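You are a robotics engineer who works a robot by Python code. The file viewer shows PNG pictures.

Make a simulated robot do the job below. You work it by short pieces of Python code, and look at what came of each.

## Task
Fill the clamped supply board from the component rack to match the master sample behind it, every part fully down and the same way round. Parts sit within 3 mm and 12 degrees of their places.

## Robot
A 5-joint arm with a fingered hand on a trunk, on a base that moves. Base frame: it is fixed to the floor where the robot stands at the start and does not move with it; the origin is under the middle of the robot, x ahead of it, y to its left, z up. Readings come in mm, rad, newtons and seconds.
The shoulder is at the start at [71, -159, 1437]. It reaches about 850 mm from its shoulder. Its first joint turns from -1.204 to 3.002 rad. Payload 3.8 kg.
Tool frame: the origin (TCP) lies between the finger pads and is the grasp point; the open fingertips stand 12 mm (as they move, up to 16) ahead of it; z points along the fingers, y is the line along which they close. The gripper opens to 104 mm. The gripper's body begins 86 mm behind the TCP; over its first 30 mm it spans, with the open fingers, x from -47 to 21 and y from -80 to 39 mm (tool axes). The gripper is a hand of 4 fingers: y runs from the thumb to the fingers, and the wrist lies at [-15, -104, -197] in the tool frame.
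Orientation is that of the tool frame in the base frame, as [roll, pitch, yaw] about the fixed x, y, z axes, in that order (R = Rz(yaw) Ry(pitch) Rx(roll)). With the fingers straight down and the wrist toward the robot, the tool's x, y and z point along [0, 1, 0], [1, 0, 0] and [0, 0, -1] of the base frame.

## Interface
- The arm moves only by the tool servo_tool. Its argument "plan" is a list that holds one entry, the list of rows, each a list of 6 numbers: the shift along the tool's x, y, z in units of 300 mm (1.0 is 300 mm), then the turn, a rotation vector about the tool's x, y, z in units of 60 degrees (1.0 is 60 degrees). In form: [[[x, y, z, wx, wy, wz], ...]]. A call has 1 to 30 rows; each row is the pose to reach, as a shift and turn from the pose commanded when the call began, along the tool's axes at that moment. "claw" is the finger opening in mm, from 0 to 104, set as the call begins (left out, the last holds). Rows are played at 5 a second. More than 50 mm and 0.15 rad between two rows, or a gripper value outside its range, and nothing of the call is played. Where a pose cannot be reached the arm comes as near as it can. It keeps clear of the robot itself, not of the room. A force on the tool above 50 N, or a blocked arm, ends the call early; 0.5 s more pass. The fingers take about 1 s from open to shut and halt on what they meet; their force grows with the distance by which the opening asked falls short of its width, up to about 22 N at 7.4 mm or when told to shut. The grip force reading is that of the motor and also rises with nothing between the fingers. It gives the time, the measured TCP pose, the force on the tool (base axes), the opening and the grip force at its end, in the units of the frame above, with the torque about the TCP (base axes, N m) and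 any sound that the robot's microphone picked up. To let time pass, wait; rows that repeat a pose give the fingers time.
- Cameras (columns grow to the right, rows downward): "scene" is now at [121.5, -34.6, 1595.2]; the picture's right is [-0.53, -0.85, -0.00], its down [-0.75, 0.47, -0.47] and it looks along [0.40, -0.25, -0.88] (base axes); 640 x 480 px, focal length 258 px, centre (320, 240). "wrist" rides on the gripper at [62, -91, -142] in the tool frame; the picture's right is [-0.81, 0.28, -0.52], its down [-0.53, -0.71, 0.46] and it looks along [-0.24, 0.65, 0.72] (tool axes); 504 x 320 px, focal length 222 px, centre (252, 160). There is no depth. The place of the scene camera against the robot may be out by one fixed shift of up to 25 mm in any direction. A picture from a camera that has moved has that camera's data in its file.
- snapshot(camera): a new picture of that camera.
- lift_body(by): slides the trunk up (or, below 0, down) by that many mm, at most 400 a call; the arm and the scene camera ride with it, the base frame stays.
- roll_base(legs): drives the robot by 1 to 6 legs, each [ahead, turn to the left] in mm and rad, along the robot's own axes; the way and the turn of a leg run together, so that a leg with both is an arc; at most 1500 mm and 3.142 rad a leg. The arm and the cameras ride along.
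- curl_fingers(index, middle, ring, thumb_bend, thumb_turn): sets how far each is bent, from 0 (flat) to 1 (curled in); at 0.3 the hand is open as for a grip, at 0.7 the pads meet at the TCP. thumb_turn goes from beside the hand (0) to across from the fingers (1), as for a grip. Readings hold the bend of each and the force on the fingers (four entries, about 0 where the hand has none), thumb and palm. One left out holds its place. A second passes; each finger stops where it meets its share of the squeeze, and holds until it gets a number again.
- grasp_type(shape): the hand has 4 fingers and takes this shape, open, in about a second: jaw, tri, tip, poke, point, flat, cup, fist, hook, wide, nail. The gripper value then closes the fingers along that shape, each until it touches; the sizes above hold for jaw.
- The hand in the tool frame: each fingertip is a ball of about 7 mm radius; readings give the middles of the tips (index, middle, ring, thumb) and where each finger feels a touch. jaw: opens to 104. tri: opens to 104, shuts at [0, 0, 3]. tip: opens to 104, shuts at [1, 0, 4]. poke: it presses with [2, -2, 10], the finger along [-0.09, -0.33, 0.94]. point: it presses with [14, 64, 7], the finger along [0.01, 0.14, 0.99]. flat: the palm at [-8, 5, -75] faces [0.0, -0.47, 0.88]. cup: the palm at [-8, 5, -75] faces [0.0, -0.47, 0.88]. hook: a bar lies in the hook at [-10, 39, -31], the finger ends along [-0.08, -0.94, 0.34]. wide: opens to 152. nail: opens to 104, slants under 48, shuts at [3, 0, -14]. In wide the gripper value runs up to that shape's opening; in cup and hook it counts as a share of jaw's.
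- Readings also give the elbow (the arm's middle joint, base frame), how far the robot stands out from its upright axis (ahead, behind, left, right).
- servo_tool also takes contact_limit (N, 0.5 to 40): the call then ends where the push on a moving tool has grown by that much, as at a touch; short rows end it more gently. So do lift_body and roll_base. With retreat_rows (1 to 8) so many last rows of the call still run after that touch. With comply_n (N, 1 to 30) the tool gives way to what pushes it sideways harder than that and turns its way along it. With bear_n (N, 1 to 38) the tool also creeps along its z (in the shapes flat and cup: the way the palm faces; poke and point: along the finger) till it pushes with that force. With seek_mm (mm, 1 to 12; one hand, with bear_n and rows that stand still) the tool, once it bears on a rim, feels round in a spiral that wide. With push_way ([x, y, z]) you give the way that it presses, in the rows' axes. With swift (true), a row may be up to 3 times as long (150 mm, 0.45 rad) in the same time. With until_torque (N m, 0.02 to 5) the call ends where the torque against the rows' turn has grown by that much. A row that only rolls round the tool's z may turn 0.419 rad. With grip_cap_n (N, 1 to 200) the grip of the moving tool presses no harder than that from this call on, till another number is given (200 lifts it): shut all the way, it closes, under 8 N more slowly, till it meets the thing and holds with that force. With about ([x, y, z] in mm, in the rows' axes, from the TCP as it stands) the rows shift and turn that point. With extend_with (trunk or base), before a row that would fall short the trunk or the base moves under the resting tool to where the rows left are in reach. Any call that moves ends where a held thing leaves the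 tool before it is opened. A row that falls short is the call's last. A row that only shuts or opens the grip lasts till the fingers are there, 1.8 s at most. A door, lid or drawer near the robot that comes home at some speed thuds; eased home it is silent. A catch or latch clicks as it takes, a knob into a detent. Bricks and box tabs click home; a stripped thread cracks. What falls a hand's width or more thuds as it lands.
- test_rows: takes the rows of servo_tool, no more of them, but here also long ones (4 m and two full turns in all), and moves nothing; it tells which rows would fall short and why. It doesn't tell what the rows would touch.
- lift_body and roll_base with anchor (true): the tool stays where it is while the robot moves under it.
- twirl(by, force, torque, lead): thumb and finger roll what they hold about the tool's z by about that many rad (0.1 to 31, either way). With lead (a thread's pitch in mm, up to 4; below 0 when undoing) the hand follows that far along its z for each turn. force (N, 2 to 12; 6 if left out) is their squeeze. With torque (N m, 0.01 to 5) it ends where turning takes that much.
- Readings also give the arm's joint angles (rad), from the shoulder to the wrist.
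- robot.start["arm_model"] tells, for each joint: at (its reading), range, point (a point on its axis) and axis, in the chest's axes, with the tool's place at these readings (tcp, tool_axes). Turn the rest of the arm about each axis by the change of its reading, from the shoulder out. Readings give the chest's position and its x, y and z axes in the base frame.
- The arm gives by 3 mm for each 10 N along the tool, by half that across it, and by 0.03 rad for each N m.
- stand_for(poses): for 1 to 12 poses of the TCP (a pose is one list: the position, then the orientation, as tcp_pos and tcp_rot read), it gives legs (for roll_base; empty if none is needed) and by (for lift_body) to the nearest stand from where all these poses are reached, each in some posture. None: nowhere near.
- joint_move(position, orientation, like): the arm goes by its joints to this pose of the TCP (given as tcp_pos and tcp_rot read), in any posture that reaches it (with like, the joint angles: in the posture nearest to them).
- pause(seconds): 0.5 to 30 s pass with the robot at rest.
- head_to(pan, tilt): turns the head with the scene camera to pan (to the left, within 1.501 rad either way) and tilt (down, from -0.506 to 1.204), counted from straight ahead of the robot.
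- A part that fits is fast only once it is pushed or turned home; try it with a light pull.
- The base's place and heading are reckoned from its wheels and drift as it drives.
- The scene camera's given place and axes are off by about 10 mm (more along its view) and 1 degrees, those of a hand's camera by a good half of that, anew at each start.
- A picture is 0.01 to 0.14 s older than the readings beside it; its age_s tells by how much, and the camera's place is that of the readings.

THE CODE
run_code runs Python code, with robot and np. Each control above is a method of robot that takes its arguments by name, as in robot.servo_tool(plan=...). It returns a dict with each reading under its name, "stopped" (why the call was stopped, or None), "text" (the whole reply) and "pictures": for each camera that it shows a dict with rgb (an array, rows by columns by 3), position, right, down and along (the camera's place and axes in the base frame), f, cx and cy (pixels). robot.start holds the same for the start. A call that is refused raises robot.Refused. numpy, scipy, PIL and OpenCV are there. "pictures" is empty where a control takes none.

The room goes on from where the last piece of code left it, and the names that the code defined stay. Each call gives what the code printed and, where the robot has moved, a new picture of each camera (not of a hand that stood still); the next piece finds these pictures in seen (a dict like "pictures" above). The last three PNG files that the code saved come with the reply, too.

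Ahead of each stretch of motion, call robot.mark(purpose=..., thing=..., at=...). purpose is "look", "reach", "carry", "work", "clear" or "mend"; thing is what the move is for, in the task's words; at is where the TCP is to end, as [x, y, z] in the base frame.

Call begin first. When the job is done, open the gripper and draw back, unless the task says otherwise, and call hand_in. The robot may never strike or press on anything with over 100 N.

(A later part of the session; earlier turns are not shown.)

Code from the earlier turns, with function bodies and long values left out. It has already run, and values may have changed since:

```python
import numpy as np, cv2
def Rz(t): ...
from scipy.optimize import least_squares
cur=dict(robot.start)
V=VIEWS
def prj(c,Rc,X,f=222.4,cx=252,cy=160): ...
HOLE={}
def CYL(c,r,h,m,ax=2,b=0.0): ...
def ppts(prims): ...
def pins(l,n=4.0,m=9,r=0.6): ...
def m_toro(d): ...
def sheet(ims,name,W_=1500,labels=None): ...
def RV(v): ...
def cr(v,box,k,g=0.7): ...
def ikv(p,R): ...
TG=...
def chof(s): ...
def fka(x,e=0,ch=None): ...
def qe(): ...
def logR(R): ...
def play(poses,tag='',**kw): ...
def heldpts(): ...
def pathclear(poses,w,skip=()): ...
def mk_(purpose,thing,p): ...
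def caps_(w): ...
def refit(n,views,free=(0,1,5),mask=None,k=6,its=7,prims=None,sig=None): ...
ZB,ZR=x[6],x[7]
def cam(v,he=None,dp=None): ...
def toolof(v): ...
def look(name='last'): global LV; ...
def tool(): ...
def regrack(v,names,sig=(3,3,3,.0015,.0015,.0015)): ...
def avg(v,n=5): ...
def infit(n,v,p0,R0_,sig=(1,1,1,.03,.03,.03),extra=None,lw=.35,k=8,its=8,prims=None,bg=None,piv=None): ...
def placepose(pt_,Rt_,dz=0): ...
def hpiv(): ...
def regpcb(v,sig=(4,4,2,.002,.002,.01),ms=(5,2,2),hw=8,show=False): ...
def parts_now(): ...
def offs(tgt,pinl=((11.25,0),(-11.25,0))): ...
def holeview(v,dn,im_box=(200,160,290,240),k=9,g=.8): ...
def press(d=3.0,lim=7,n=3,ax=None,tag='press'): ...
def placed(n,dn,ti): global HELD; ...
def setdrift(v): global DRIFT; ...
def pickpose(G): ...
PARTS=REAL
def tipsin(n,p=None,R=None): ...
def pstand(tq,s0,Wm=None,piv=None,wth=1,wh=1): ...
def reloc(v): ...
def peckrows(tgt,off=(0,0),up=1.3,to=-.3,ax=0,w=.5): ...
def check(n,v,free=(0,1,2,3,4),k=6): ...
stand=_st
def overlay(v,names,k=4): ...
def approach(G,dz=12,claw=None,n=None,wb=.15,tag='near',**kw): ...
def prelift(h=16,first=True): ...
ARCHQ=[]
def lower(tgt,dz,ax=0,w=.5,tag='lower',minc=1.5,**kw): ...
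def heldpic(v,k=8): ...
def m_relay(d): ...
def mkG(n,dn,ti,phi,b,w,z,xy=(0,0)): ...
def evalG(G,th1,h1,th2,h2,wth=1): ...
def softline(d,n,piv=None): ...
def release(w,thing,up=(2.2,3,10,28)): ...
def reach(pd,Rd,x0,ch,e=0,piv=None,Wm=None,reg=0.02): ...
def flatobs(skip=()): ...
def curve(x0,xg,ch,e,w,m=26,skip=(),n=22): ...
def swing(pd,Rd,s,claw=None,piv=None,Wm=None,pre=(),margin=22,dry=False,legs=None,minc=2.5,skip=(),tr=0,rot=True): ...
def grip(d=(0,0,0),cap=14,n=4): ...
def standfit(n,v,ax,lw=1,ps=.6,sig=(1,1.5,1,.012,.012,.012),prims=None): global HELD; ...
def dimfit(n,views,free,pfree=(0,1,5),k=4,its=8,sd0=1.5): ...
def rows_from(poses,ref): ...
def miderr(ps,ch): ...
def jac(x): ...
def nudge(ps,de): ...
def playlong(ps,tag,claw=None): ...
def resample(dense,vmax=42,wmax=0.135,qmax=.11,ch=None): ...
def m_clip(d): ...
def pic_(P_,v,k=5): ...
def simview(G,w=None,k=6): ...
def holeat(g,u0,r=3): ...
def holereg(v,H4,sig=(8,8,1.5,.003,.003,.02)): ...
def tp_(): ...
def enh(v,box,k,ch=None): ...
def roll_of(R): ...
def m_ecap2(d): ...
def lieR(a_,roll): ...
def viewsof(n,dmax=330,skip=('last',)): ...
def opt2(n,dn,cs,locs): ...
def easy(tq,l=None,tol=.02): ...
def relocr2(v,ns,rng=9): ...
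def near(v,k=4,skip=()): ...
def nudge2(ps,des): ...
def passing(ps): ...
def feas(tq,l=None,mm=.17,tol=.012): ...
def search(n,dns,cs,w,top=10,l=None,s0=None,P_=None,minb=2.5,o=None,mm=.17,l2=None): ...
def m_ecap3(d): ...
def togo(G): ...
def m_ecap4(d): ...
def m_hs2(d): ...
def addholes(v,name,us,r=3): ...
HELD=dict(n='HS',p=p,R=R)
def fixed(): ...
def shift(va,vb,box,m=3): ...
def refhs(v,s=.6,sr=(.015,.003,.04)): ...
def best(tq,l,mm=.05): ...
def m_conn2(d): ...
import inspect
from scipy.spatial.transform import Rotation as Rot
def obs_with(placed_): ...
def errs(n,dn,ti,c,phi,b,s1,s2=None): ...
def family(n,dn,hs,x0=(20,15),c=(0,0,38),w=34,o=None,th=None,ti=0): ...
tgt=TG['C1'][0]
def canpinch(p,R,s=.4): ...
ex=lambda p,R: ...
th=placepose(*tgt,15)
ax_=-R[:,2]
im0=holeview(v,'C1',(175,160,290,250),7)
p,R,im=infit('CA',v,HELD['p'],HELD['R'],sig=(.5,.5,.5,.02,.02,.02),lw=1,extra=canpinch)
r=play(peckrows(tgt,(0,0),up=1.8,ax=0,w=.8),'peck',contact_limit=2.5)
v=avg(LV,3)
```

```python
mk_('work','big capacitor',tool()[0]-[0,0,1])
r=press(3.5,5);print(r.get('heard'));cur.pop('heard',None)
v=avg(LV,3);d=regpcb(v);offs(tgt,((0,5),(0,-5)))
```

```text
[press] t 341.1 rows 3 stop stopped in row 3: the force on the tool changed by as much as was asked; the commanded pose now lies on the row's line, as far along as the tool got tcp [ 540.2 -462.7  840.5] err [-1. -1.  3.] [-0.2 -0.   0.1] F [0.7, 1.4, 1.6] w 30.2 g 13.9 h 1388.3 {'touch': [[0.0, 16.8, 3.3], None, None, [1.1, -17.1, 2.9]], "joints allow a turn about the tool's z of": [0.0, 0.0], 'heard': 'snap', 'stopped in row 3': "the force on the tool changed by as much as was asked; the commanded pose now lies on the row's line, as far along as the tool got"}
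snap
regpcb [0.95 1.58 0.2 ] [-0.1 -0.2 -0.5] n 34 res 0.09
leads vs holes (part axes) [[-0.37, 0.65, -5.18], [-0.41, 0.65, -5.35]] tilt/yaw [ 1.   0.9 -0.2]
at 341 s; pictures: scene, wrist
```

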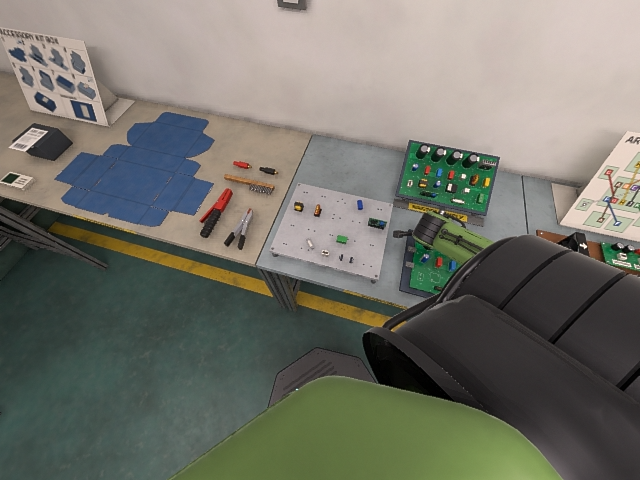

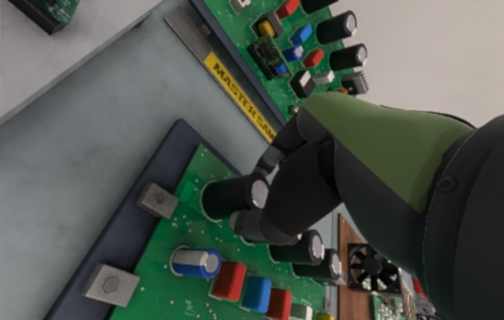

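```python
setdrift(v);placed('CA','C1',0)
release(47,'big capacitor',up=(1.5,2.5,10,26))
v=V['CAc']=avg(LV,4);regpcb(v);ims=check('CA',v);setdrift(v);print(qe())
print(viewsof('TO'));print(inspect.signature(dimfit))
print([(a['t'],np.round(a['c'],1),a.get('s'),a.get('r'),a.get('h'),a['m']) for a in m_toro(PARTS['TO']['d'])])
search('TO',['TO'],[((0,0,19),phi,b) for phi in(0,180) for b in(-20,-15,-10,-5,0,5,10,15)],33,6)
def cropof(n,v,k=7,pad=10):
    P_=PARTS[n];c,Rc=cam(v);U=prj(c,Rc,ppts(P_['mk'](P_['d']))@P_['R'].T+P_['p']);a=np.maximum(U.min(0)-pad,0).astype(int);b=np.minimum(U.max(0)+pad,[504,320]).astype(int);return cr(v,(a[0],a[1],b[0],b[1]),k,.7)
sheet(ims+[cropof('TO',V[k],5) for k in('CAd','CBd','HSd','HSg','CCg','CAh')],'a.png')
```

```text
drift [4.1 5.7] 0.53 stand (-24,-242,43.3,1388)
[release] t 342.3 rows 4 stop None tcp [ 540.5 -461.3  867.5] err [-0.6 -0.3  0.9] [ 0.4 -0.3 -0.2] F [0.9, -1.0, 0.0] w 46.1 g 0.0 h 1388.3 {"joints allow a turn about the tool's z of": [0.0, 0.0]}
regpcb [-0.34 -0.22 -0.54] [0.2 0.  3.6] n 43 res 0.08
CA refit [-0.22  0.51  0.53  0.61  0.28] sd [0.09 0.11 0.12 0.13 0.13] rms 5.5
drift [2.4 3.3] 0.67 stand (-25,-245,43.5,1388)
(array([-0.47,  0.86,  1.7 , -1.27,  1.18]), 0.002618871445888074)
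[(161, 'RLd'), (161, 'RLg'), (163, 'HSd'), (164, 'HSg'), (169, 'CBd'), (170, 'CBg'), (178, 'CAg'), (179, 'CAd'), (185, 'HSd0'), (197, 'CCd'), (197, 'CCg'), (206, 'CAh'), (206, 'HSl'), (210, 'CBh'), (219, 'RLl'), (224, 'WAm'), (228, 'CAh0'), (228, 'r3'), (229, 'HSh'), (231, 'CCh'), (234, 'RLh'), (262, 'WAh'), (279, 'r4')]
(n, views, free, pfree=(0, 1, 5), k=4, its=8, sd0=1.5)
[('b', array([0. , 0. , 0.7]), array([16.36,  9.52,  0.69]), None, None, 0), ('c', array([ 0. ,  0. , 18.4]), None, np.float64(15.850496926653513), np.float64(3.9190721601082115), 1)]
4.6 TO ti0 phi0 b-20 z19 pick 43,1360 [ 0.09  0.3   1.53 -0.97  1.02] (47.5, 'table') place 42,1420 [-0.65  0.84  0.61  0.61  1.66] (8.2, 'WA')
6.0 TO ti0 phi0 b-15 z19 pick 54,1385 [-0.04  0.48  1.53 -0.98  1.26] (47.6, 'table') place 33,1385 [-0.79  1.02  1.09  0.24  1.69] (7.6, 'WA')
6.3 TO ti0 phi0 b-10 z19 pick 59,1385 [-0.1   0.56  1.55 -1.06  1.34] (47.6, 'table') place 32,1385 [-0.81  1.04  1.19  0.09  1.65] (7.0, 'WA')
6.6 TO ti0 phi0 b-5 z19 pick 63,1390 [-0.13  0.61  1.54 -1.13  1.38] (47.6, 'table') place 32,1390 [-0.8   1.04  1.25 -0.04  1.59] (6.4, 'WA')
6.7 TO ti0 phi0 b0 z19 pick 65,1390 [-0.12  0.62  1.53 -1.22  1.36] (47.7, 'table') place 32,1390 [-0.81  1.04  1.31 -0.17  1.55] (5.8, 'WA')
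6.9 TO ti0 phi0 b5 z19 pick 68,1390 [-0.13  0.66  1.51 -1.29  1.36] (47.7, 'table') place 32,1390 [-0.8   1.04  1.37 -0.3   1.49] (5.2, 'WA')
at 342 s; pictures: scene, wrist, a.png
```

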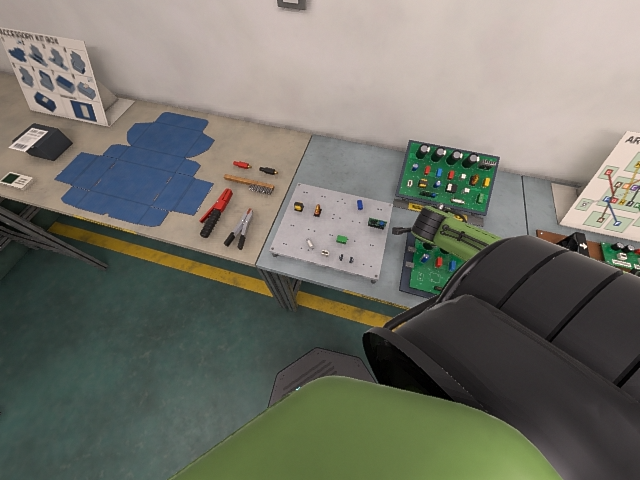

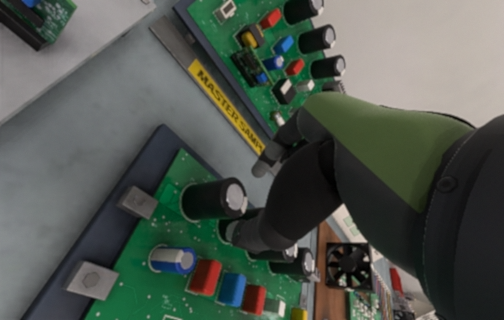

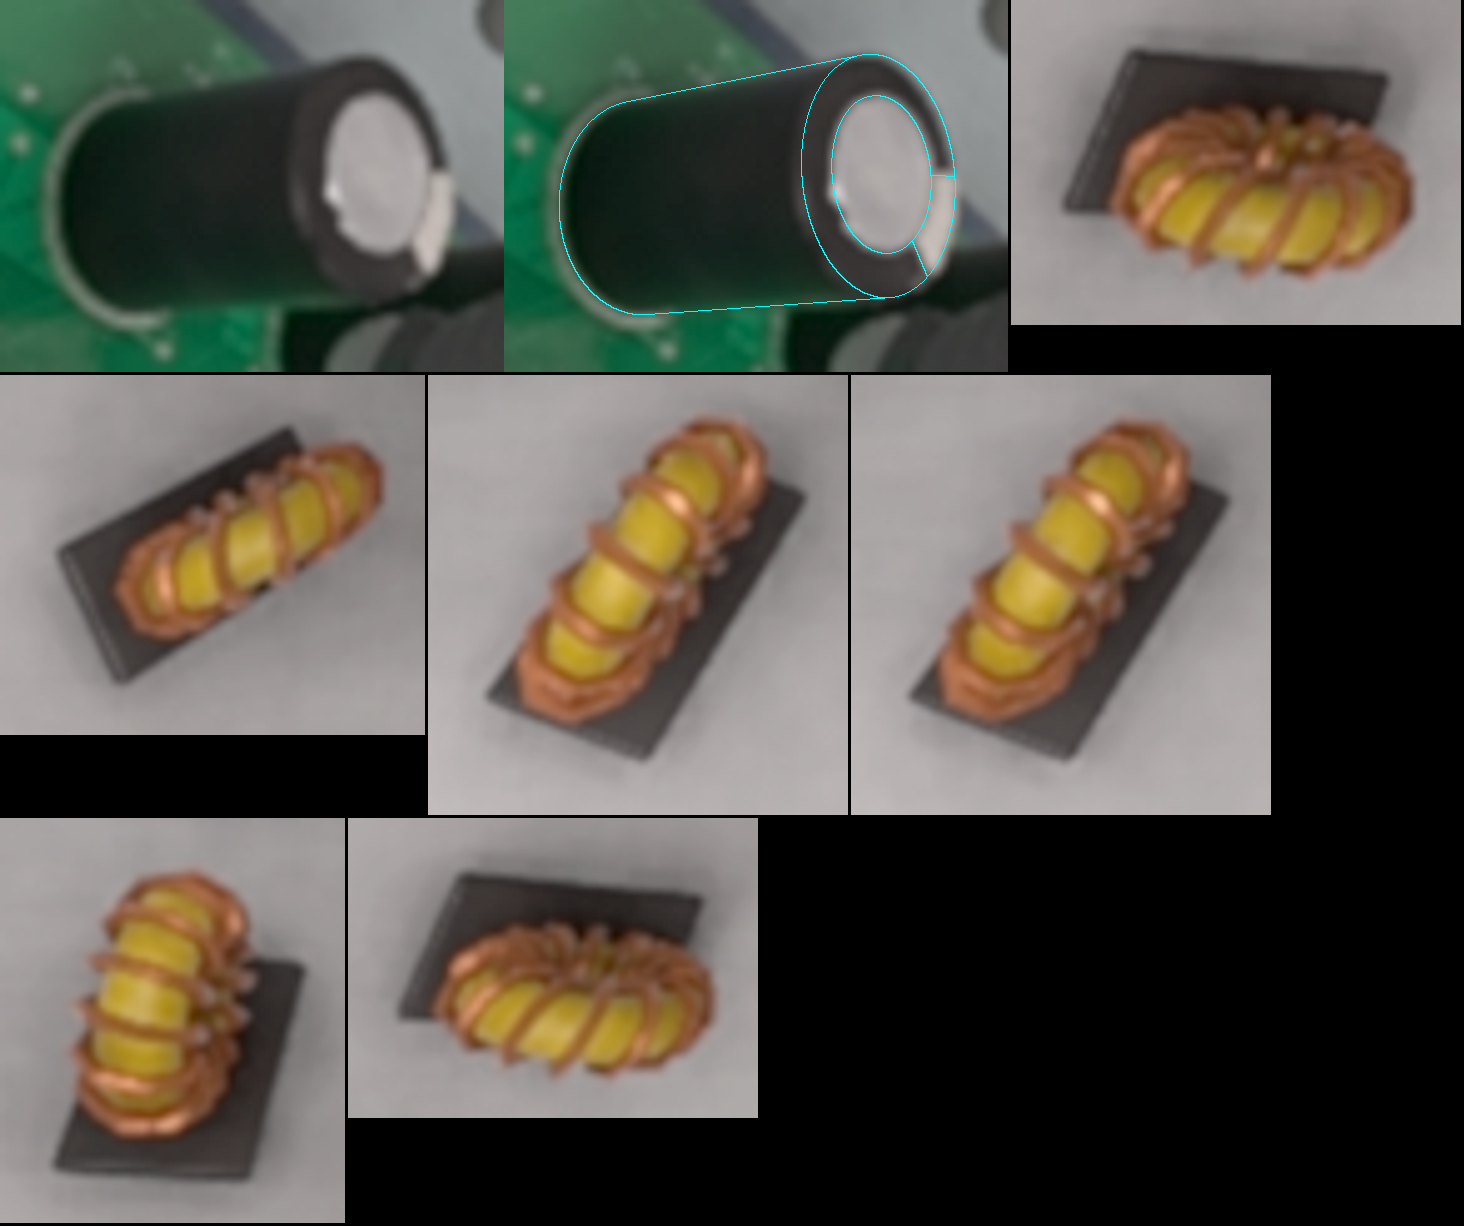

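```python
print([ (a['t'],a['c'],a.get('r'),a.get('h')) for a in m_ecap4(PARTS['CA']['d']) if a['m']==9],HOLE['TO'],np.linalg.norm(np.diff(HOLE['TO'],axis=0)))
def m_toro2(d):
    return m_toro(d)+[CYL((x,0,-2.5),.5,2.5,2,9) for x in(12,-12)]
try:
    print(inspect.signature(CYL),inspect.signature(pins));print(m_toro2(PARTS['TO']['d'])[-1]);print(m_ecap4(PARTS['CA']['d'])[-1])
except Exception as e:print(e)
G=mkG('TO','TO',0,0,0,33,18.6);s1,s2=evalG(G,65,1388,32,1388,wth=1)
tp=pickpose(G);s1=pstand(tp,(65,stand()[3]),wh=100)
swing(tp[0]+[0,0,42],tp[1],s1,claw=46,dry=True)
```

```text
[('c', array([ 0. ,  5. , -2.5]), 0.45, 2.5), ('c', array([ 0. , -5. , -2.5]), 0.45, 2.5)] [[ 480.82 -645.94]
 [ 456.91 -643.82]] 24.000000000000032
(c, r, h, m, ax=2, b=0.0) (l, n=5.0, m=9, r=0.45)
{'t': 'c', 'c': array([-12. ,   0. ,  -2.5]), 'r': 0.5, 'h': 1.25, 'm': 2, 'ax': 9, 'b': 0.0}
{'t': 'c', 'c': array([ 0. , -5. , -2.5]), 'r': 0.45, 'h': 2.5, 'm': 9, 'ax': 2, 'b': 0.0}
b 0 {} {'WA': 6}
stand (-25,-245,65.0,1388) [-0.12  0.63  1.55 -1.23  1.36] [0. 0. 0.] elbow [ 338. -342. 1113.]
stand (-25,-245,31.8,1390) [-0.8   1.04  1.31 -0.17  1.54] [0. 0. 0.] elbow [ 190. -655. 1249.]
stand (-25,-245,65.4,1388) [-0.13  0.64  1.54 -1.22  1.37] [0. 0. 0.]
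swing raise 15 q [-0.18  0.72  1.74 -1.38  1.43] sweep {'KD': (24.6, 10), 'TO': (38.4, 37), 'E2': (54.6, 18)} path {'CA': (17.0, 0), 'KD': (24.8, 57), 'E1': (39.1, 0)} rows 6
at 342 s; pictures: none, as the robot has not moved
```

```python
def m_toro2(d):return m_toro(d)+pins([(12,0),(-12,0)])
PARTS['TO']['mk']=m_toro2
mk_('reach','toroid',tp[0])
swing(tp[0]+[0,0,42],tp[1],s1,claw=46)
v=V['TOh']=avg(LV,5);relocr2(v,near(v));print(near(v))
sheet(overlay(v,near(v),6),'a.png')
```

```text
swing raise 15 q [-0.18  0.72  1.74 -1.38  1.43] sweep {'KD': (24.6, 10), 'TO': (38.4, 37), 'E2': (54.6, 18)} path {'CA': (17.0, 0), 'KD': (24.8, 57), 'E1': (39.1, 0)} rows 6
nudge ['5/4', '0/4']
[swing] t 343.9 rows 6 stop None tcp [ 590.8 -331.   903.3] err [-2.2 -0.8 -1.8] [-0.1  0.3  0. ] F [-0.5, -0.9, 0.3] w 46.6 g 0.0 h 1388.3 {"joints allow a turn about the tool's z of": [0.0, 0.0]}
turn 22.0 None stand (-25,-246,66.5,1388) wanted 65.4
coarse 3.0 [1.5 0.5] 0.0
drift [1.9 3.3] 1.08 stand (-24,-246,66.5,1388)
reg [-0.35 -0.72  0.46] [1.32 1.31 3.18] rms 6.4 {'h5a': [0.1, 0.1], 'h5b': [0.1, -0.1], 'h9c': [-0.3, 0.2]}
drift [1.5 1. ] 1.26 stand (-23,-248,66.7,1388)
['TR', 'TO', 'KD']
at 346 s; pictures: scene, wrist, a.png
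```

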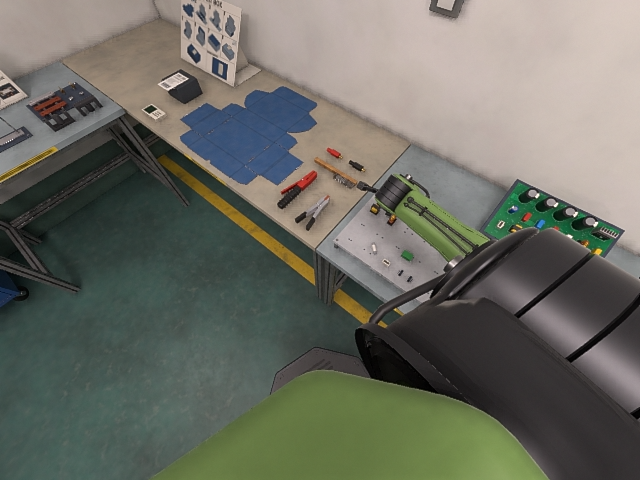

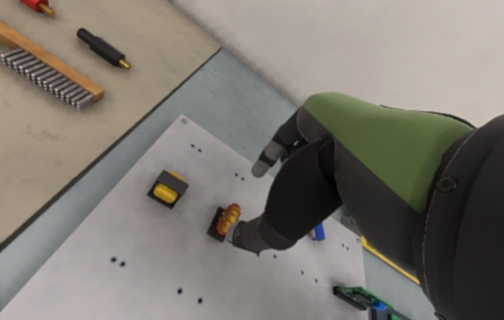

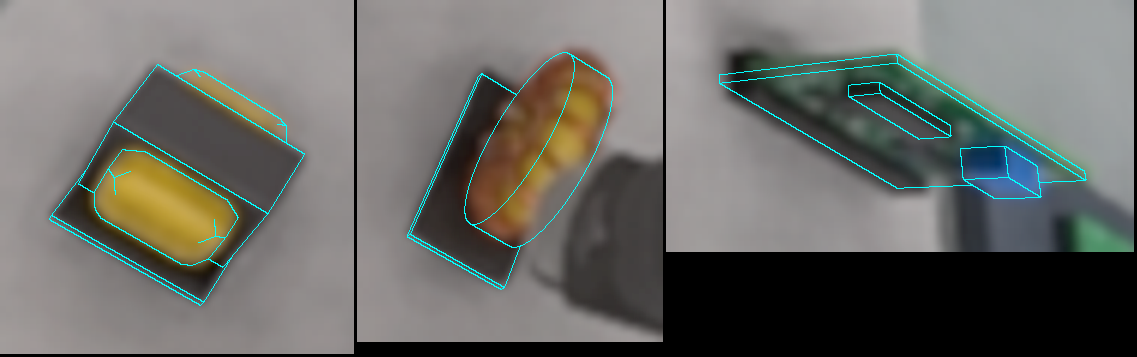

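```python
approach(G,dz=1,claw=46,n=5,wb=.3)
v=V['TOd']=avg(LV,5);regrack(v,near(v),sig=(2,2,1,.002,.002,.004));setdrift(v)
p,R,ims=refit('TO',[v,V['CAd'],V['CBd'],V['HSd']],free=(0,1,5),k=4);print(p,Rot.from_matrix(R).as_euler('xyz',degrees=True),togo(G));tipsin('TO')
sheet(ims,'a.png')
```

```text
left over [-0.2 -0.5  0. ] {'TO': (6.5, 4), 'rack': (12.1, 4), 'TR': (47.6, 2)}
[near] t 347.0 rows 5 stop None tcp [581.7 -92.6 850. ] err [1.5 0.  0.8] [-0.1 -0.1 -0. ] F [-0.1, -0.6, -0.3] w 46.6 g 0.1 h 1388.3 {"joints allow a turn about the tool's z of": [0.0, 0.0]}
reg [-0.47  0.15 -0.06] [2.06 1.61 0.93] rms 6.0 {'h5a': [-0.1, 0.1], 'h5b': [-0.1, -0.0]}
drift [0.5 0.5] 1.29 stand (-24,-248,66.7,1388)
TO refit [ 0.48 -0.08 -0.35] sd [0.03 0.02 0.08] rms 7.6
[581.04 -92.35 826.19] [ 0.33 -0.03 -5.05] [-1.19 -0.83 -1.41]
tips in part [[32.3, 0.1, 19.8], [-28.8, 0.3, 20.0]] above rack [np.float64(19.9), np.float64(20.1)] [0.0, 0.0, 0.0, 0.1, 0.0, 0.1]
at 347 s; pictures: scene, wrist, a.png
```

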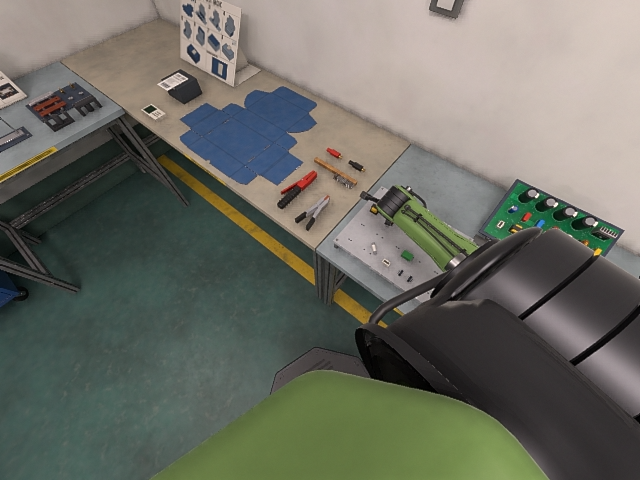

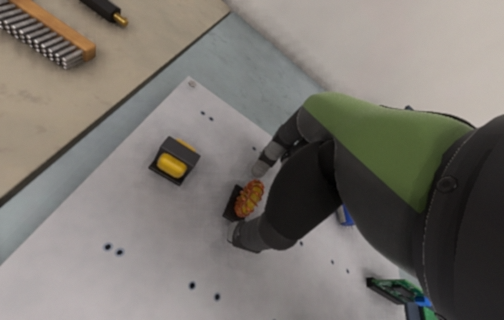

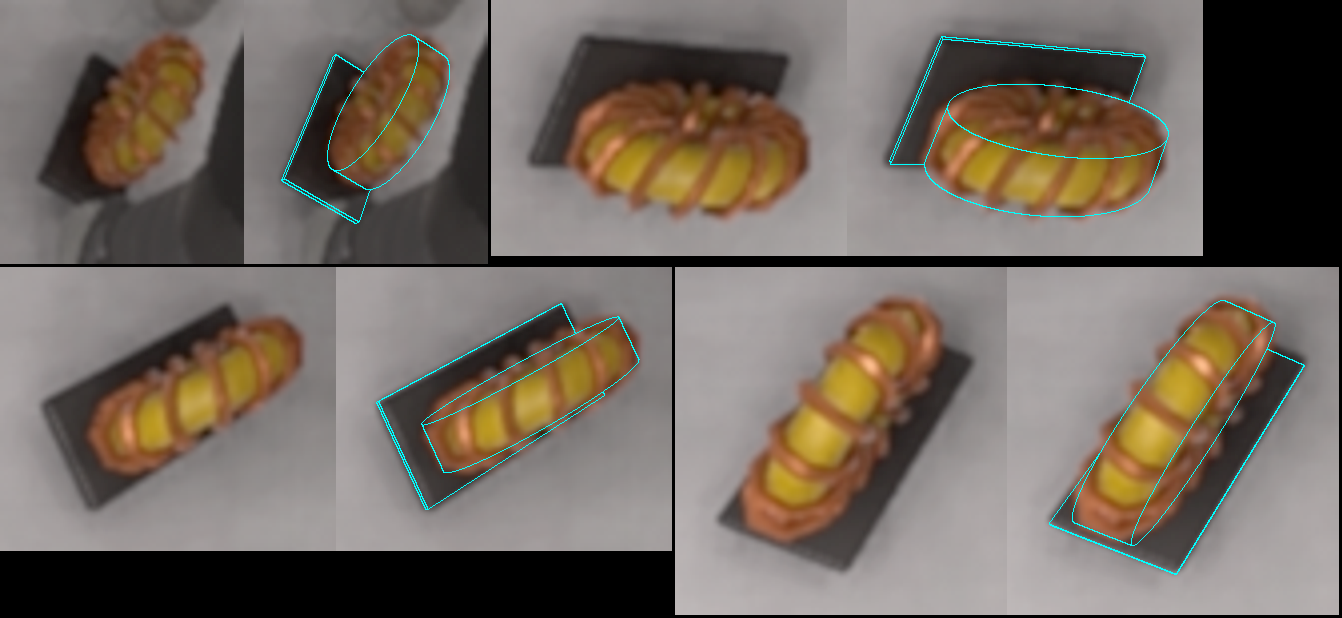

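```python
PARTS['TO'].update(p=np.r_[(p[:2]+PARTS['TO']['p'][:2])/2,ZR],R=Rz(np.radians(-5)))
d=togo(G);d[1]=-.3;d[2]=-1
grip(d=d,n=6)
v=V['TOg']=avg(LV,5);regrack(v,['TR','KD'],sig=(1,1,.7,.002,.002,.003));setdrift(v);tipsin('TO')
im=standfit('TO',v,None,sig=(1,1.5,1,.02,.03,.03))
print(tp_());sheet([im],'a.png')
```

```text
[close] t 348.7 rows 6 stop None tcp [578.7 -94.6 848.8] err [-1.4 -2.2  0.1] [-0.5 -0.1 -0.1] F [0.9, -0.8, 0.0] w 28.7 g 13.8 h 1388.3 {'mean force': [0.31, 0.28, -0.02], 'touch': [[1.2, 16.3, 3.3], None, None, [0.8, -17.0, 0.3]], "joints allow a turn about the tool's z of": [0.0, 0.0]}
[13.1, 0.0, 0.1, 0.1, 12.9, 0.0] [[1.2, 20.3, 3.9], [0.0, -21.3, 1.8]]
reg [1.31 1.3  0.19] [ 0.57 -1.28 -1.36] rms 6.6 {'h5a': [0.0, -0.1], 'h5b': [0.1, -0.2], 'h9c': [-0.2, 0.0]}
drift [1.4 2.6] 1.2 stand (-24,-246,66.6,1388)
tips in part [[20.9, 0.1, 19.2], [-20.7, -1.1, 21.0]] above rack [np.float64(19.2), np.float64(21.0)] [13.1, 0.0, 0.1, 0.1, 12.9, 0.0]
TO infit [-0.47  1.15  0.03 -0.22 -2.86 -1.03] sd [0.13 0.25 0.25 0.56 0.39 0.43] rms 5.9
height, pinch [-0.06]
tips in part [[19.8, 0.2, 19.2], [-21.8, -0.3, 21.1]] above rack [np.float64(19.2), np.float64(21.0)] [13.1, 0.0, 0.1, 0.1, 12.9, 0.0]
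[array([19.9,  0.2, 19.2]), array([-21.7,  -0.3,  21.1])]
at 349 s; pictures: scene, wrist, a.png
```

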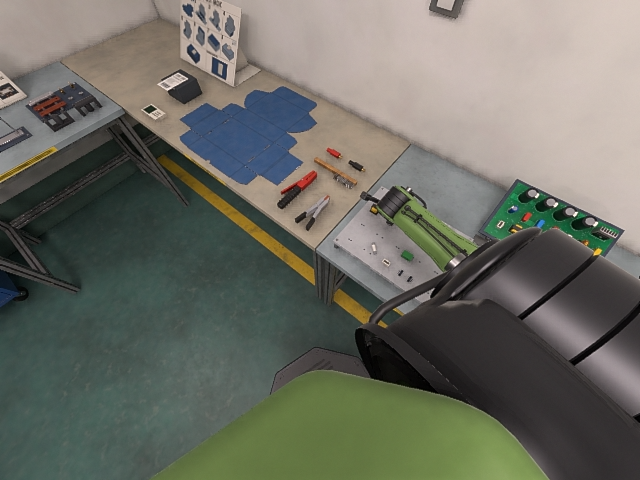

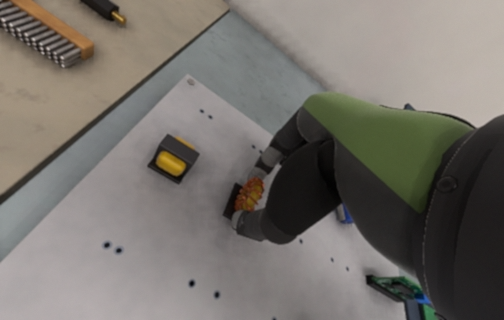

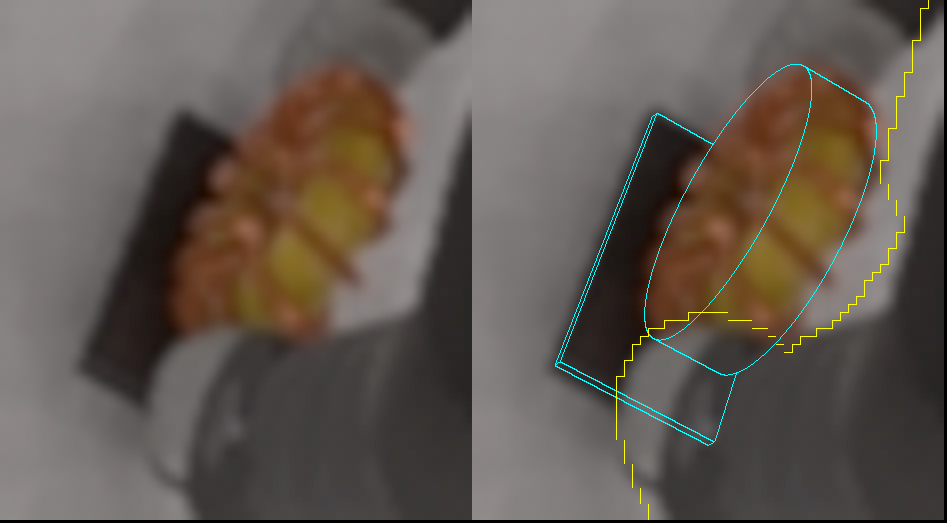

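```python
pt,Rt=toolof(v);P_=PARTS['TO'];HELD=dict(n='TO',p=Rt.T@(P_['p']-pt),R=Rt.T@P_['R'])
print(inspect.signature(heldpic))
sheet([heldpic(v) if 0 else overlay(v,['TO'],9)[0],overlay(V['TOd'],['TO'],9)[0]],'a.png')
tgt=TG['TO'][0];tq=placepose(*tgt,3)
s=pstand(tq,(32,stand()[3]),piv=hpiv(),wh=100)
th=placepose(*tgt,30)
swing(th[0],th[1],s,piv=hpiv(),pre=prelift(18),dry=True);print(np.array(ARCHQ)[::8])
```

```text
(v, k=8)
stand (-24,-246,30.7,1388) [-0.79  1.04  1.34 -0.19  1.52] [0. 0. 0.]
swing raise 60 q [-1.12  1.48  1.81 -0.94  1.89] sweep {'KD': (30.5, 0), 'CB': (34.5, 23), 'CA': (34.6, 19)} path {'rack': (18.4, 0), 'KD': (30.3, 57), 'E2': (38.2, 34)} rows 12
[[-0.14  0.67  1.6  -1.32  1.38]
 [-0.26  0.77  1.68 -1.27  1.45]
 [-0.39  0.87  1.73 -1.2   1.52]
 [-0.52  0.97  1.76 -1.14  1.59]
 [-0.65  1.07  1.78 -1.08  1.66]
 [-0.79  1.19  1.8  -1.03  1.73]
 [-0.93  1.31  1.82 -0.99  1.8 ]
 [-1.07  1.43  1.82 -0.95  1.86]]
at 349 s; pictures: a.png
```

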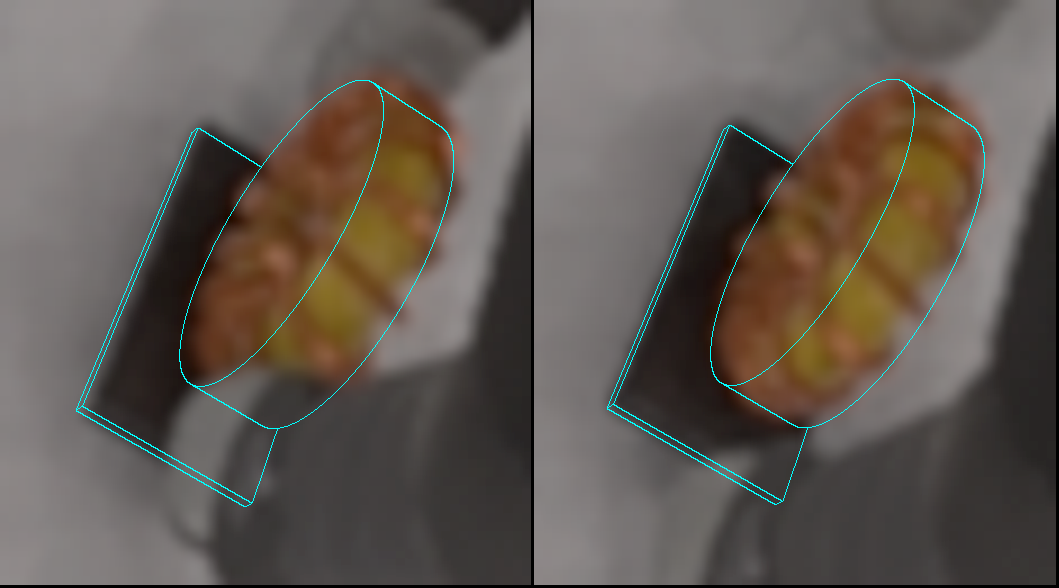

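```python
va,vb=V['TOd'],V['TOg'];P_=PARTS['TO']
def pj(v,x):c,Rc=cam(v);return prj(c,Rc,P_['p']+P_['R']@np.array(x,float))
for box,x in (((238,184,258,204),(0,0,28)),((222,196,236,216),(-5,9,2)),((230,180,244,194),(16,9,2))):
    print(shift(va,vb,box,4),(pj(vb,x)-pj(va,x)).round(2))
def via(tq,s,w=None,margin=26,qm=1.15,piv=None,legs=None,top=5):
    """posture to hold during the base's move: shortest way in joint space that keeps the sweep clear"""
    s0=stand();x0,e=qe();w=w or cur['gripper_width']+3;s=s.copy();cs,Rs=chof(s);Q,E=ikv(Rs.T@(tq[0]-cs),Rs.T@tq[1]);xq=Q[0];out=[]
    C,Rb,Hs,nm=flatobs();S_=np.r_[caps_(w)[[0,3,7,11,12,15,19,23,26,29,36,39,44,48,49,53,55,57,58]],heldpts()[::3]];h1=max(s0[3],s[3]);chs=[]
    for u in np.linspace(0,1,30):
        su=s0+(s-s0)*u if legs is None else legs[1](u);su[3]=h1;chs.append(chof(su))
    cc=np.array([c for c,_ in chs]);RR=np.array([R for _,R in chs]);W=np.array([1,1,1.3,.85,.6])
    def cl(x):
        p,R=fka(x,e);X=np.einsum('nij,sj->nsi',RR,S_[:,:3]@R.T+p)+cc[:,None];Y=np.abs(np.einsum('nsbi,bij->nsbj',X[:,:,None]-C,Rb))-Hs
        return (np.linalg.norm(np.maximum(Y,0),axis=-1)+np.minimum(Y.max(-1),0)-S_[None,:,3,None]).min((1,2))
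    f=lambda x:np.r_[(x-xq)*W*14,(x-x0)*W*6,np.maximum(margin-cl(x),0)*2,max(x[1]-max(qm,xq[1]),0)*400,max(.55-x[2],0)*300,max(abs(x[3])-1.85,0)*300,max(-1.05-x[0],0)*300,max(-.2-x[0],0)*max(.45-x[1],0)*900,max(-.02-x[1],0)*300]
    r=min((least_squares(f,a,x_scale=.1,max_nfev=60) for a in(xq+[0,0,.3,0,0],(xq+x0)/2+[0,0,.3,0,0],xq+[.2,0,0,0,0])),key=lambda r:r.cost);x=r.x;p,R=fka(x,e,chof(s))
    print('via',x.round(2),'from',x0.round(2),'to',xq.round(2),'clear',cl(x).min().round(),'end offset',(p-tq[0]).round(),np.degrees(logR(R@tq[1].T)).round());return p,R
pv=via(placepose(*tgt,15),s)
swing(pv[0],pv[1],s,piv=hpiv(),pre=prelift(18),dry=True)
```

```text
(array([-0.42, -1.56]), 0.83) [-0.62 -1.98]
(array([ 0.36, -2.18]), 0.85) [-0.68 -1.76]
(array([-0.42, -1.53]), 0.9) [-0.72 -1.69]
via [-0.64  1.15  1.51 -0.35  1.07] from [-0.15  0.65  1.55 -1.24  1.4 ] to [-0.86  1.1   1.39 -0.21  1.59] clear 26.0 end offset [104.  69.  61.] [-16.  -9.  24.]
swing raise 0 q [-0.64  1.15  1.51 -0.35  1.07] sweep {'CD': (25.7, 39), 'master': (25.9, 16), 'E2': (29.4, 4)} path {'rack': (18.7, 0), 'TR': (43.6, 0), 'E2': (50.5, 57)} rows 11
at 349 s; pictures: none, as the robot has not moved
```

```python
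def via2(tq,s,us=(.2,.35,.5,.65,.8),margin=24,w=None,legs=None):
    s0=stand();x0,e=qe();w=w or cur['gripper_width']+3;cs,Rs=chof(s);xq=ikv(Rs.T@(tq[0]-cs),Rs.T@tq[1])[0][0];h1=max(s0[3],s[3]);res={}
    for u in us:
        xu=x0+(xq-x0)*u;p,R=fka(xu,e,(cs,Rs))
        for ra in range(0,200,8):
            x=reach(p+[0,0,ra],R,xu,(cs,Rs),e,None,np.eye(3)*.3,reg=[15,25,10,30,15])[0];sw=[]
            for t in np.linspace(0,1,30):
                su=s0+(s-s0)*t if legs is None else legs[1](t);su[3]=h1;sw.append(fka(x,e,chof(su)))
            cl=pathclear(sw,w)
            if list(cl.values())[0][0]>margin:break
        res[u]=fka(x,e,(cs,Rs));print(u,ra,x.round(2),cl,'end offset',(res[u][0]-tq[0]).round(),'start',sw[0][0].round())
    return res
res=via2(placepose(*tgt,15),s)
```

```text
0.2 72 [-0.44  0.92  1.78 -1.17  1.58] {'CB': (29.3, 28), 'CA': (29.6, 25), 'KD': (31.5, 9)} end offset [ 75. 120.  70.] start [ 600. -140.  908.]
0.35 80 [-0.6   1.06  1.79 -1.05  1.68] {'CB': (31.9, 25), 'CD': (31.9, 29), 'CA': (33.5, 22)} end offset [65. 87. 73.] start [ 611. -173.  911.]
0.5 80 [-0.75  1.18  1.77 -0.94  1.76] {'CB': (29.8, 23), 'CD': (29.8, 26), 'CA': (32.8, 20)} end offset [52. 60. 71.] start [ 617. -202.  909.]
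0.65 80 [-0.89  1.3   1.76 -0.88  1.83] {'CB': (30.2, 21), 'CD': (30.2, 24), 'CC': (32.8, 28)} end offset [38. 37. 71.] start [ 618. -229.  909.]
0.8 72 [-1.    1.38  1.74 -0.81  1.85] {'CB': (24.7, 19), 'CD': (24.7, 22), 'CC': (25.9, 27)} end offset [21. 19. 64.] start [ 615. -254.  902.]
at 349 s; pictures: none, as the robot has not moved
```

```python
mk_('carry','toroid',placepose(*tgt,0)[0])
pv=res[.35]
swing(pv[0],pv[1],s,piv=hpiv(),pre=prelift(18))
v=V['TOv']=avg(LV,3);reloc(v);print(cur['finger forces'],cur['fingertips'][0],cur['fingertips'][3],shift(V['TOg'],v,(238,184,258,204),4))
s2=pstand(placepose(*tgt,3),(np.degrees(stand()[2]),stand()[3]),piv=hpiv(),wth=300,wh=1)
th=placepose(*tgt,16);swing(th[0],th[1],stand(),piv=hpiv(),rot=False,dry=True)
```

```text
swing raise 0 q [-0.6   1.06  1.79 -1.05  1.68] sweep {'CB': (31.9, 34), 'CD': (31.9, 39), 'CA': (33.5, 30)} path {'rack': (18.4, 0), 'TR': (44.7, 0), 'table': (54.5, 0)} rows 7
nudge ['5/4', '5/5']
[swing] t 350.4 rows 7 stop None tcp [ 611.3 -172.6  909.9] err [ 0.8  0.1 -1. ] [0.4 0.1 0.2] F [-0.3, -0.1, -0.8] w 28.2 g 13.7 h 1388.3 {'touch': [[1.5, 16.2, 3.4], None, None, [1.6, -17.1, 1.2]], "joints allow a turn about the tool's z of": [1.047, -0.175]}
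turn -35.9 None stand (-24,-246,30.3,1388) wanted 30.7
regpcb [-2.18 -1.21 -0.25] [ 1.2 -0.3 -5.6] n 101 res 0.06
drift [3.3 4.2] 0.26 stand (-26,-244,30.0,1388)
[12.2, 0.0, 0.1, 0.0, 11.9, 0.1] [1.2, 20.3, 3.9] [0.1, -21.7, 3.1] (array([-0.28, -0.13]), 0.83)
stand (-26,-244,30.0,1379) [-0.81  1.08  1.36 -0.21  1.55] [-0. -0. -0.]
swing raise 0 q [-0.83  1.1   1.38 -0.21  1.57] sweep {'pcb': (11.1, 0), 'CC': (14.7, 0), 'WA': (15.2, 0)} path {'pcb': (10.8, 57), 'CC': (14.8, 57), 'WA': (15.0, 57)} rows 11
at 353 s; pictures: scene, wrist
```

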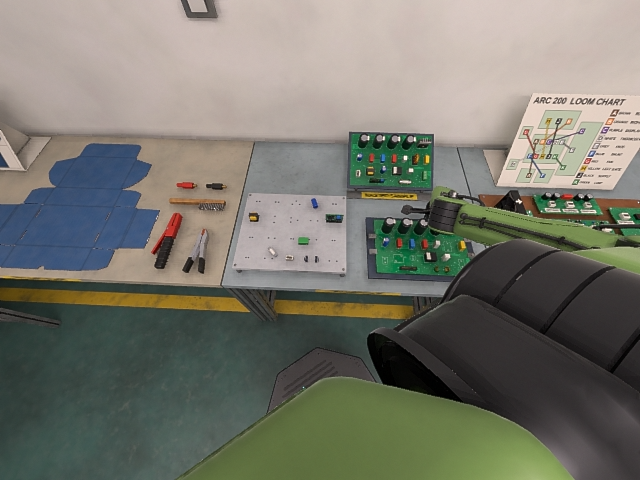

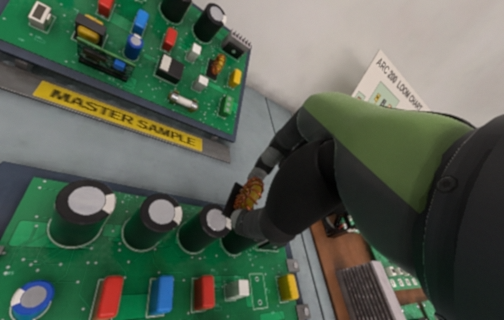

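```python
th=placepose(*tgt,16);swing(th[0],th[1],stand(),piv=hpiv(),rot=False)
v=V['TOp0']=avg(LV,5);reloc(v);PL=((12,0),(-12,0));offs(tgt,PL)
print(cur['finger forces'],cur['fingertips'][0],cur['fingertips'][3],[shift(V['TOg'],v,b_,3) for b_ in((240,184,256,204),(244,180,258,192),(234,196,250,208))])
pstand(placepose(*tgt,3),(np.degrees(stand()[2]),stand()[3]),piv=hpiv(),wth=300,wh=300)
sheet([heldpic(v),holeview(v,'TO',(195,165,285,245),7)],'a.png')
```

```text
swing raise 0 q [-0.83  1.1   1.38 -0.21  1.57] sweep {'pcb': (11.1, 0), 'CC': (14.7, 0), 'WA': (15.2, 0)} path {'pcb': (10.8, 57), 'CC': (14.8, 57), 'WA': (15.0, 57)} rows 11
nudge ['0/5', '0/3']
[swing] t 355.4 rows 11 stop None tcp [ 467.2 -644.1  839.7] err [-1.3  1.8  0.7] [-0.   0.2  0. ] F [-0.3, 0.0, -0.5] w 28.2 g 14.0 h 1388.3 {'touch': [[1.4, 15.3, 3.4], None, None, [0.9, -15.9, 0.4]], "joints allow a turn about the tool's z of": [0.175, -0.175]}
regpcb [ 0.84 -0.94 -0.91] [ 1.1 -1.6 -0.5] n 404 res 0.07
drift [3.8 2.9] 0.27 stand (-25,-245,30.0,1388)
leads vs holes (part axes) [[-0.41, 0.94, 10.69], [-0.41, 0.96, 11.01]] tilt/yaw [ 0.   0.8 -0. ]
[12.1, 0.1, 0.1, 0.0, 11.8, 0.0] [1.2, 20.3, 3.9] [0.1, -21.7, 3.1] [(array([-0.05, -0.25]), 0.72), (array([ 0.06, -0.54]), 0.45), (array([-0.38, -0.95]), 0.68)]
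stand (-25,-245,30.2,1387) [-0.78  1.04  1.34 -0.2   1.5 ] [-0.1 -0.6 -0. ]
at 355 s; pictures: scene, wrist, a.png
```

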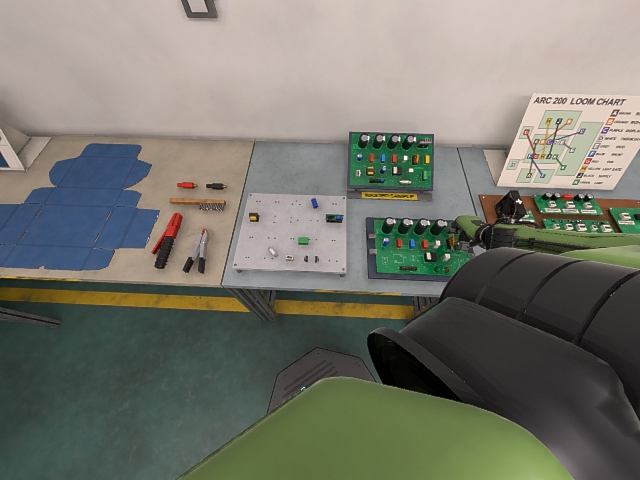

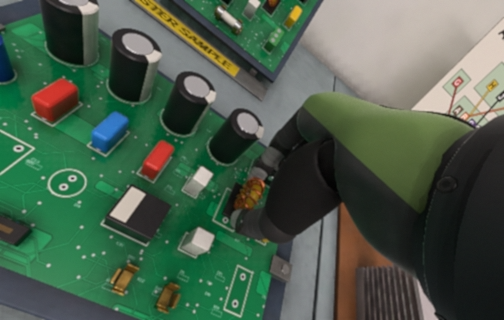

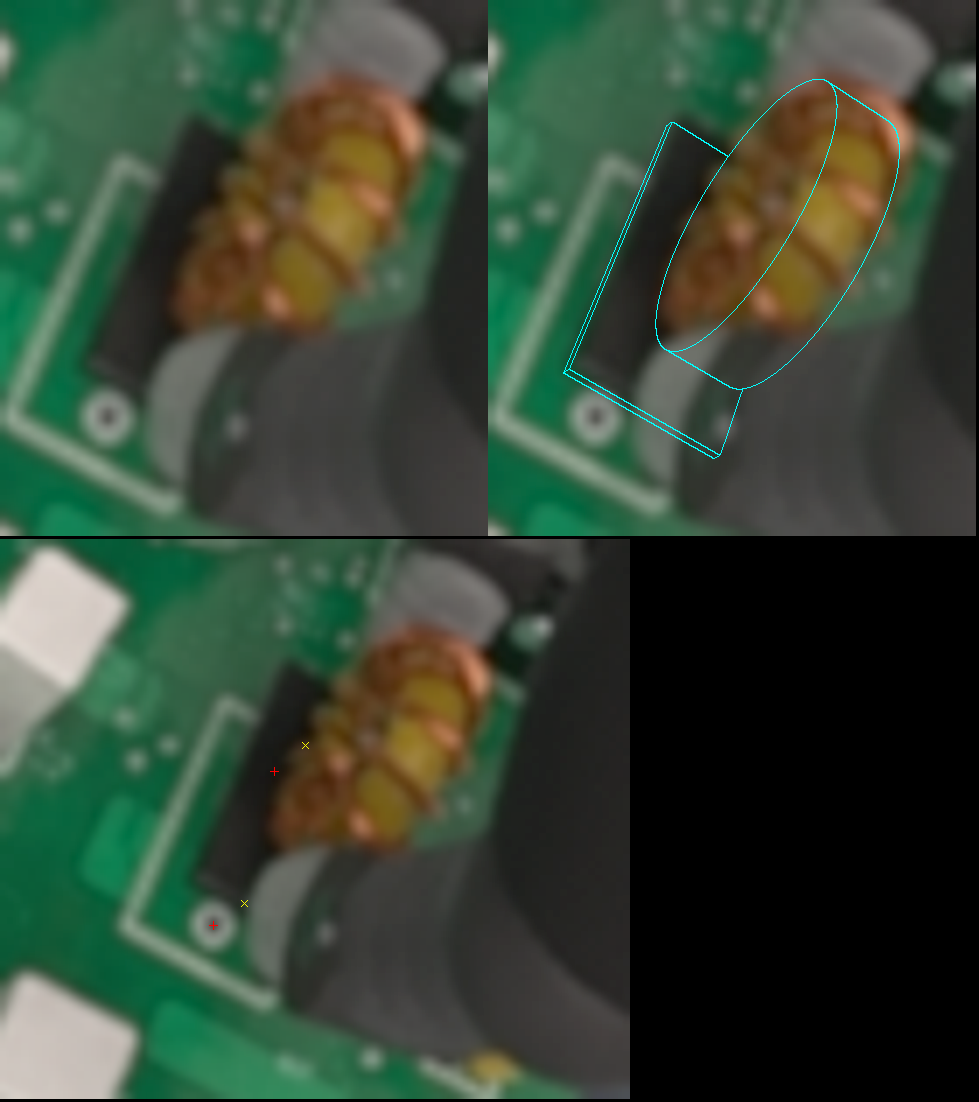

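```python
lower(tgt,8.5,ax=0,w=.8)
v=V['TOp']=avg(LV,5);d=regpcb(v);setdrift(v);offs(tgt,PL)
def ringpic(v,dn,half,box,k=9):
    im=holeview(v,dn,box,k);c,Rc=cam(v);p_,R_=TG[dn][0];X=np.array([[a*half[0],b*half[1],0] for a,b in((1,1),(1,-1),(-1,-1),(-1,1))])
    cv2.polylines(im,[((prj(c,Rc,X@R_.T+p_)-box[:2])*k).astype(np.int32)],True,(255,0,255),1)
    p_,R_=parts_now();cv2.polylines(im,[((prj(c,Rc,X@R_.T+p_)-box[:2])*k).astype(np.int32)],True,(0,255,255),1);return im
sheet([ringpic(v,'TO',(16,9),(200,165,285,245))],'a.png')
```

```text
residual turn [ 0. -0. -0.]
{'pcb': (3.5, 2), 'WA': (11.8, 2), 'table': (13.5, 2)}
[lower] t 356.7 rows 3 stop None tcp [ 467.8 -646.7  831.1] err [-0.3 -0.8 -0.4] [ 0. -0.  0.] F [-0.5, -0.2, -0.2] w 28.2 g 14.0 h 1388.3 {'touch': [[0.1, 15.9, 2.6], None, None, [1.3, -16.0, 1.4]], "joints allow a turn about the tool's z of": [0.175, 0.0]}
regpcb [ 0.28  0.22 -0.69] [ 0.7 -1.9 -0.7] n 426 res 0.08
drift [4.8 4.1] 0.2 stand (-25,-244,30.0,1388)
leads vs holes (part axes) [[0.29, -0.47, 2.56], [0.29, -0.46, 2.51]] tilt/yaw [ 0.1 -0.1 -0. ]
at 357 s; pictures: scene, wrist, a.png
```

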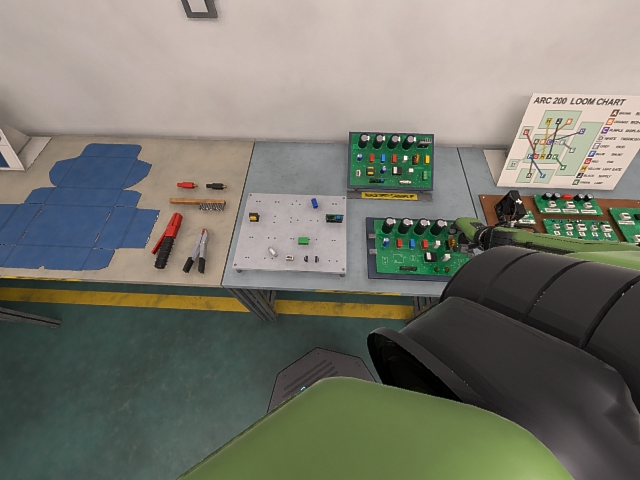

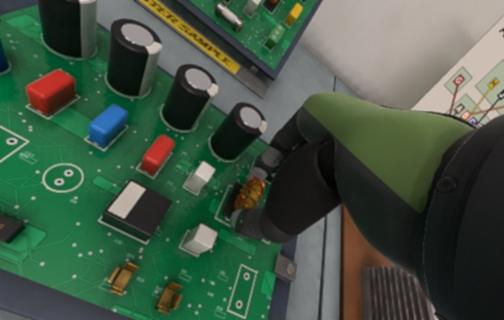

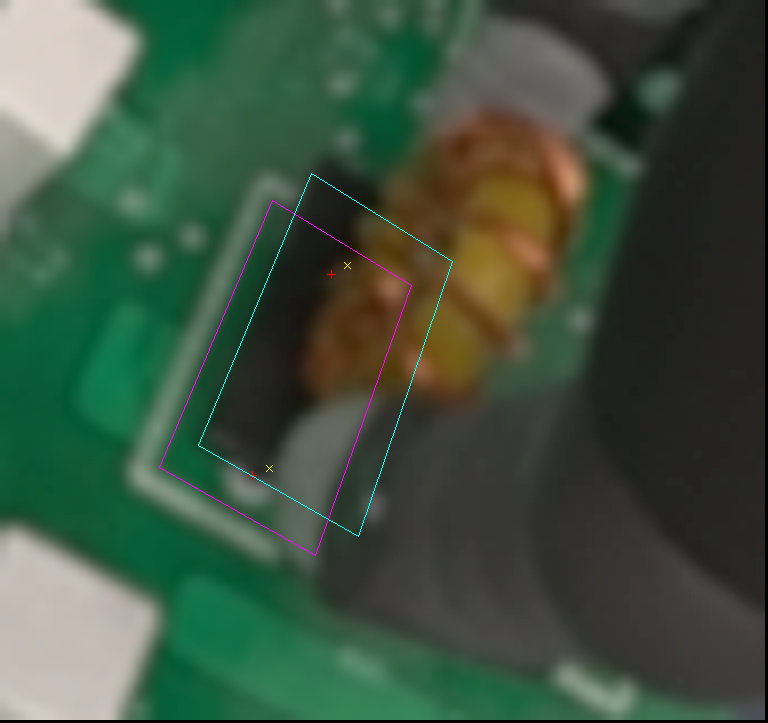

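```python
r=play(peckrows(tgt,(0,0),up=1.6,ax=0,w=.8),'peck',contact_limit=2.5)
v=V['TOs']=avg(LV,3);d=regpcb(v);setdrift(v);offs(tgt,PL);print(r.get('heard'),cur['contact_force'],[shift(V['TOp'],v,b_,3) for b_ in((240,184,256,204),)])
sheet([ringpic(v,'TO',(16,9),(200,165,285,245))],'a.png')
```

```text
residual turn [-0.1 -0.7 -0. ]
[peck] t 358.2 rows 5 stop None tcp [ 466.9 -646.8  823. ] err [-0.8 -1.   0.3] [-0.3  0.1 -0.1] F [-0.4, -0.3, -1.2] w 28.2 g 13.5 h 1388.3 {'touch': [[1.0, 16.3, 2.7], None, None, [1.3, -16.0, 1.1]], "joints allow a turn about the tool's z of": [0.349, 0.0]}
regpcb [0.6  0.15 0.21] [-0.2 -0.5  1.5] n 454 res 0.08
drift [4.2 3.5] 0.29 stand (-25,-245,30.1,1388)
leads vs holes (part axes) [[-0.03, -0.86, -4.54], [-0.03, -0.84, -4.84]] tilt/yaw [-0.3 -0.7 -0. ]
None [-0.4, -0.3, -1.2] [(array([ 0.  , -0.02]), 0.95)]
at 358 s; pictures: scene, wrist, a.png
```

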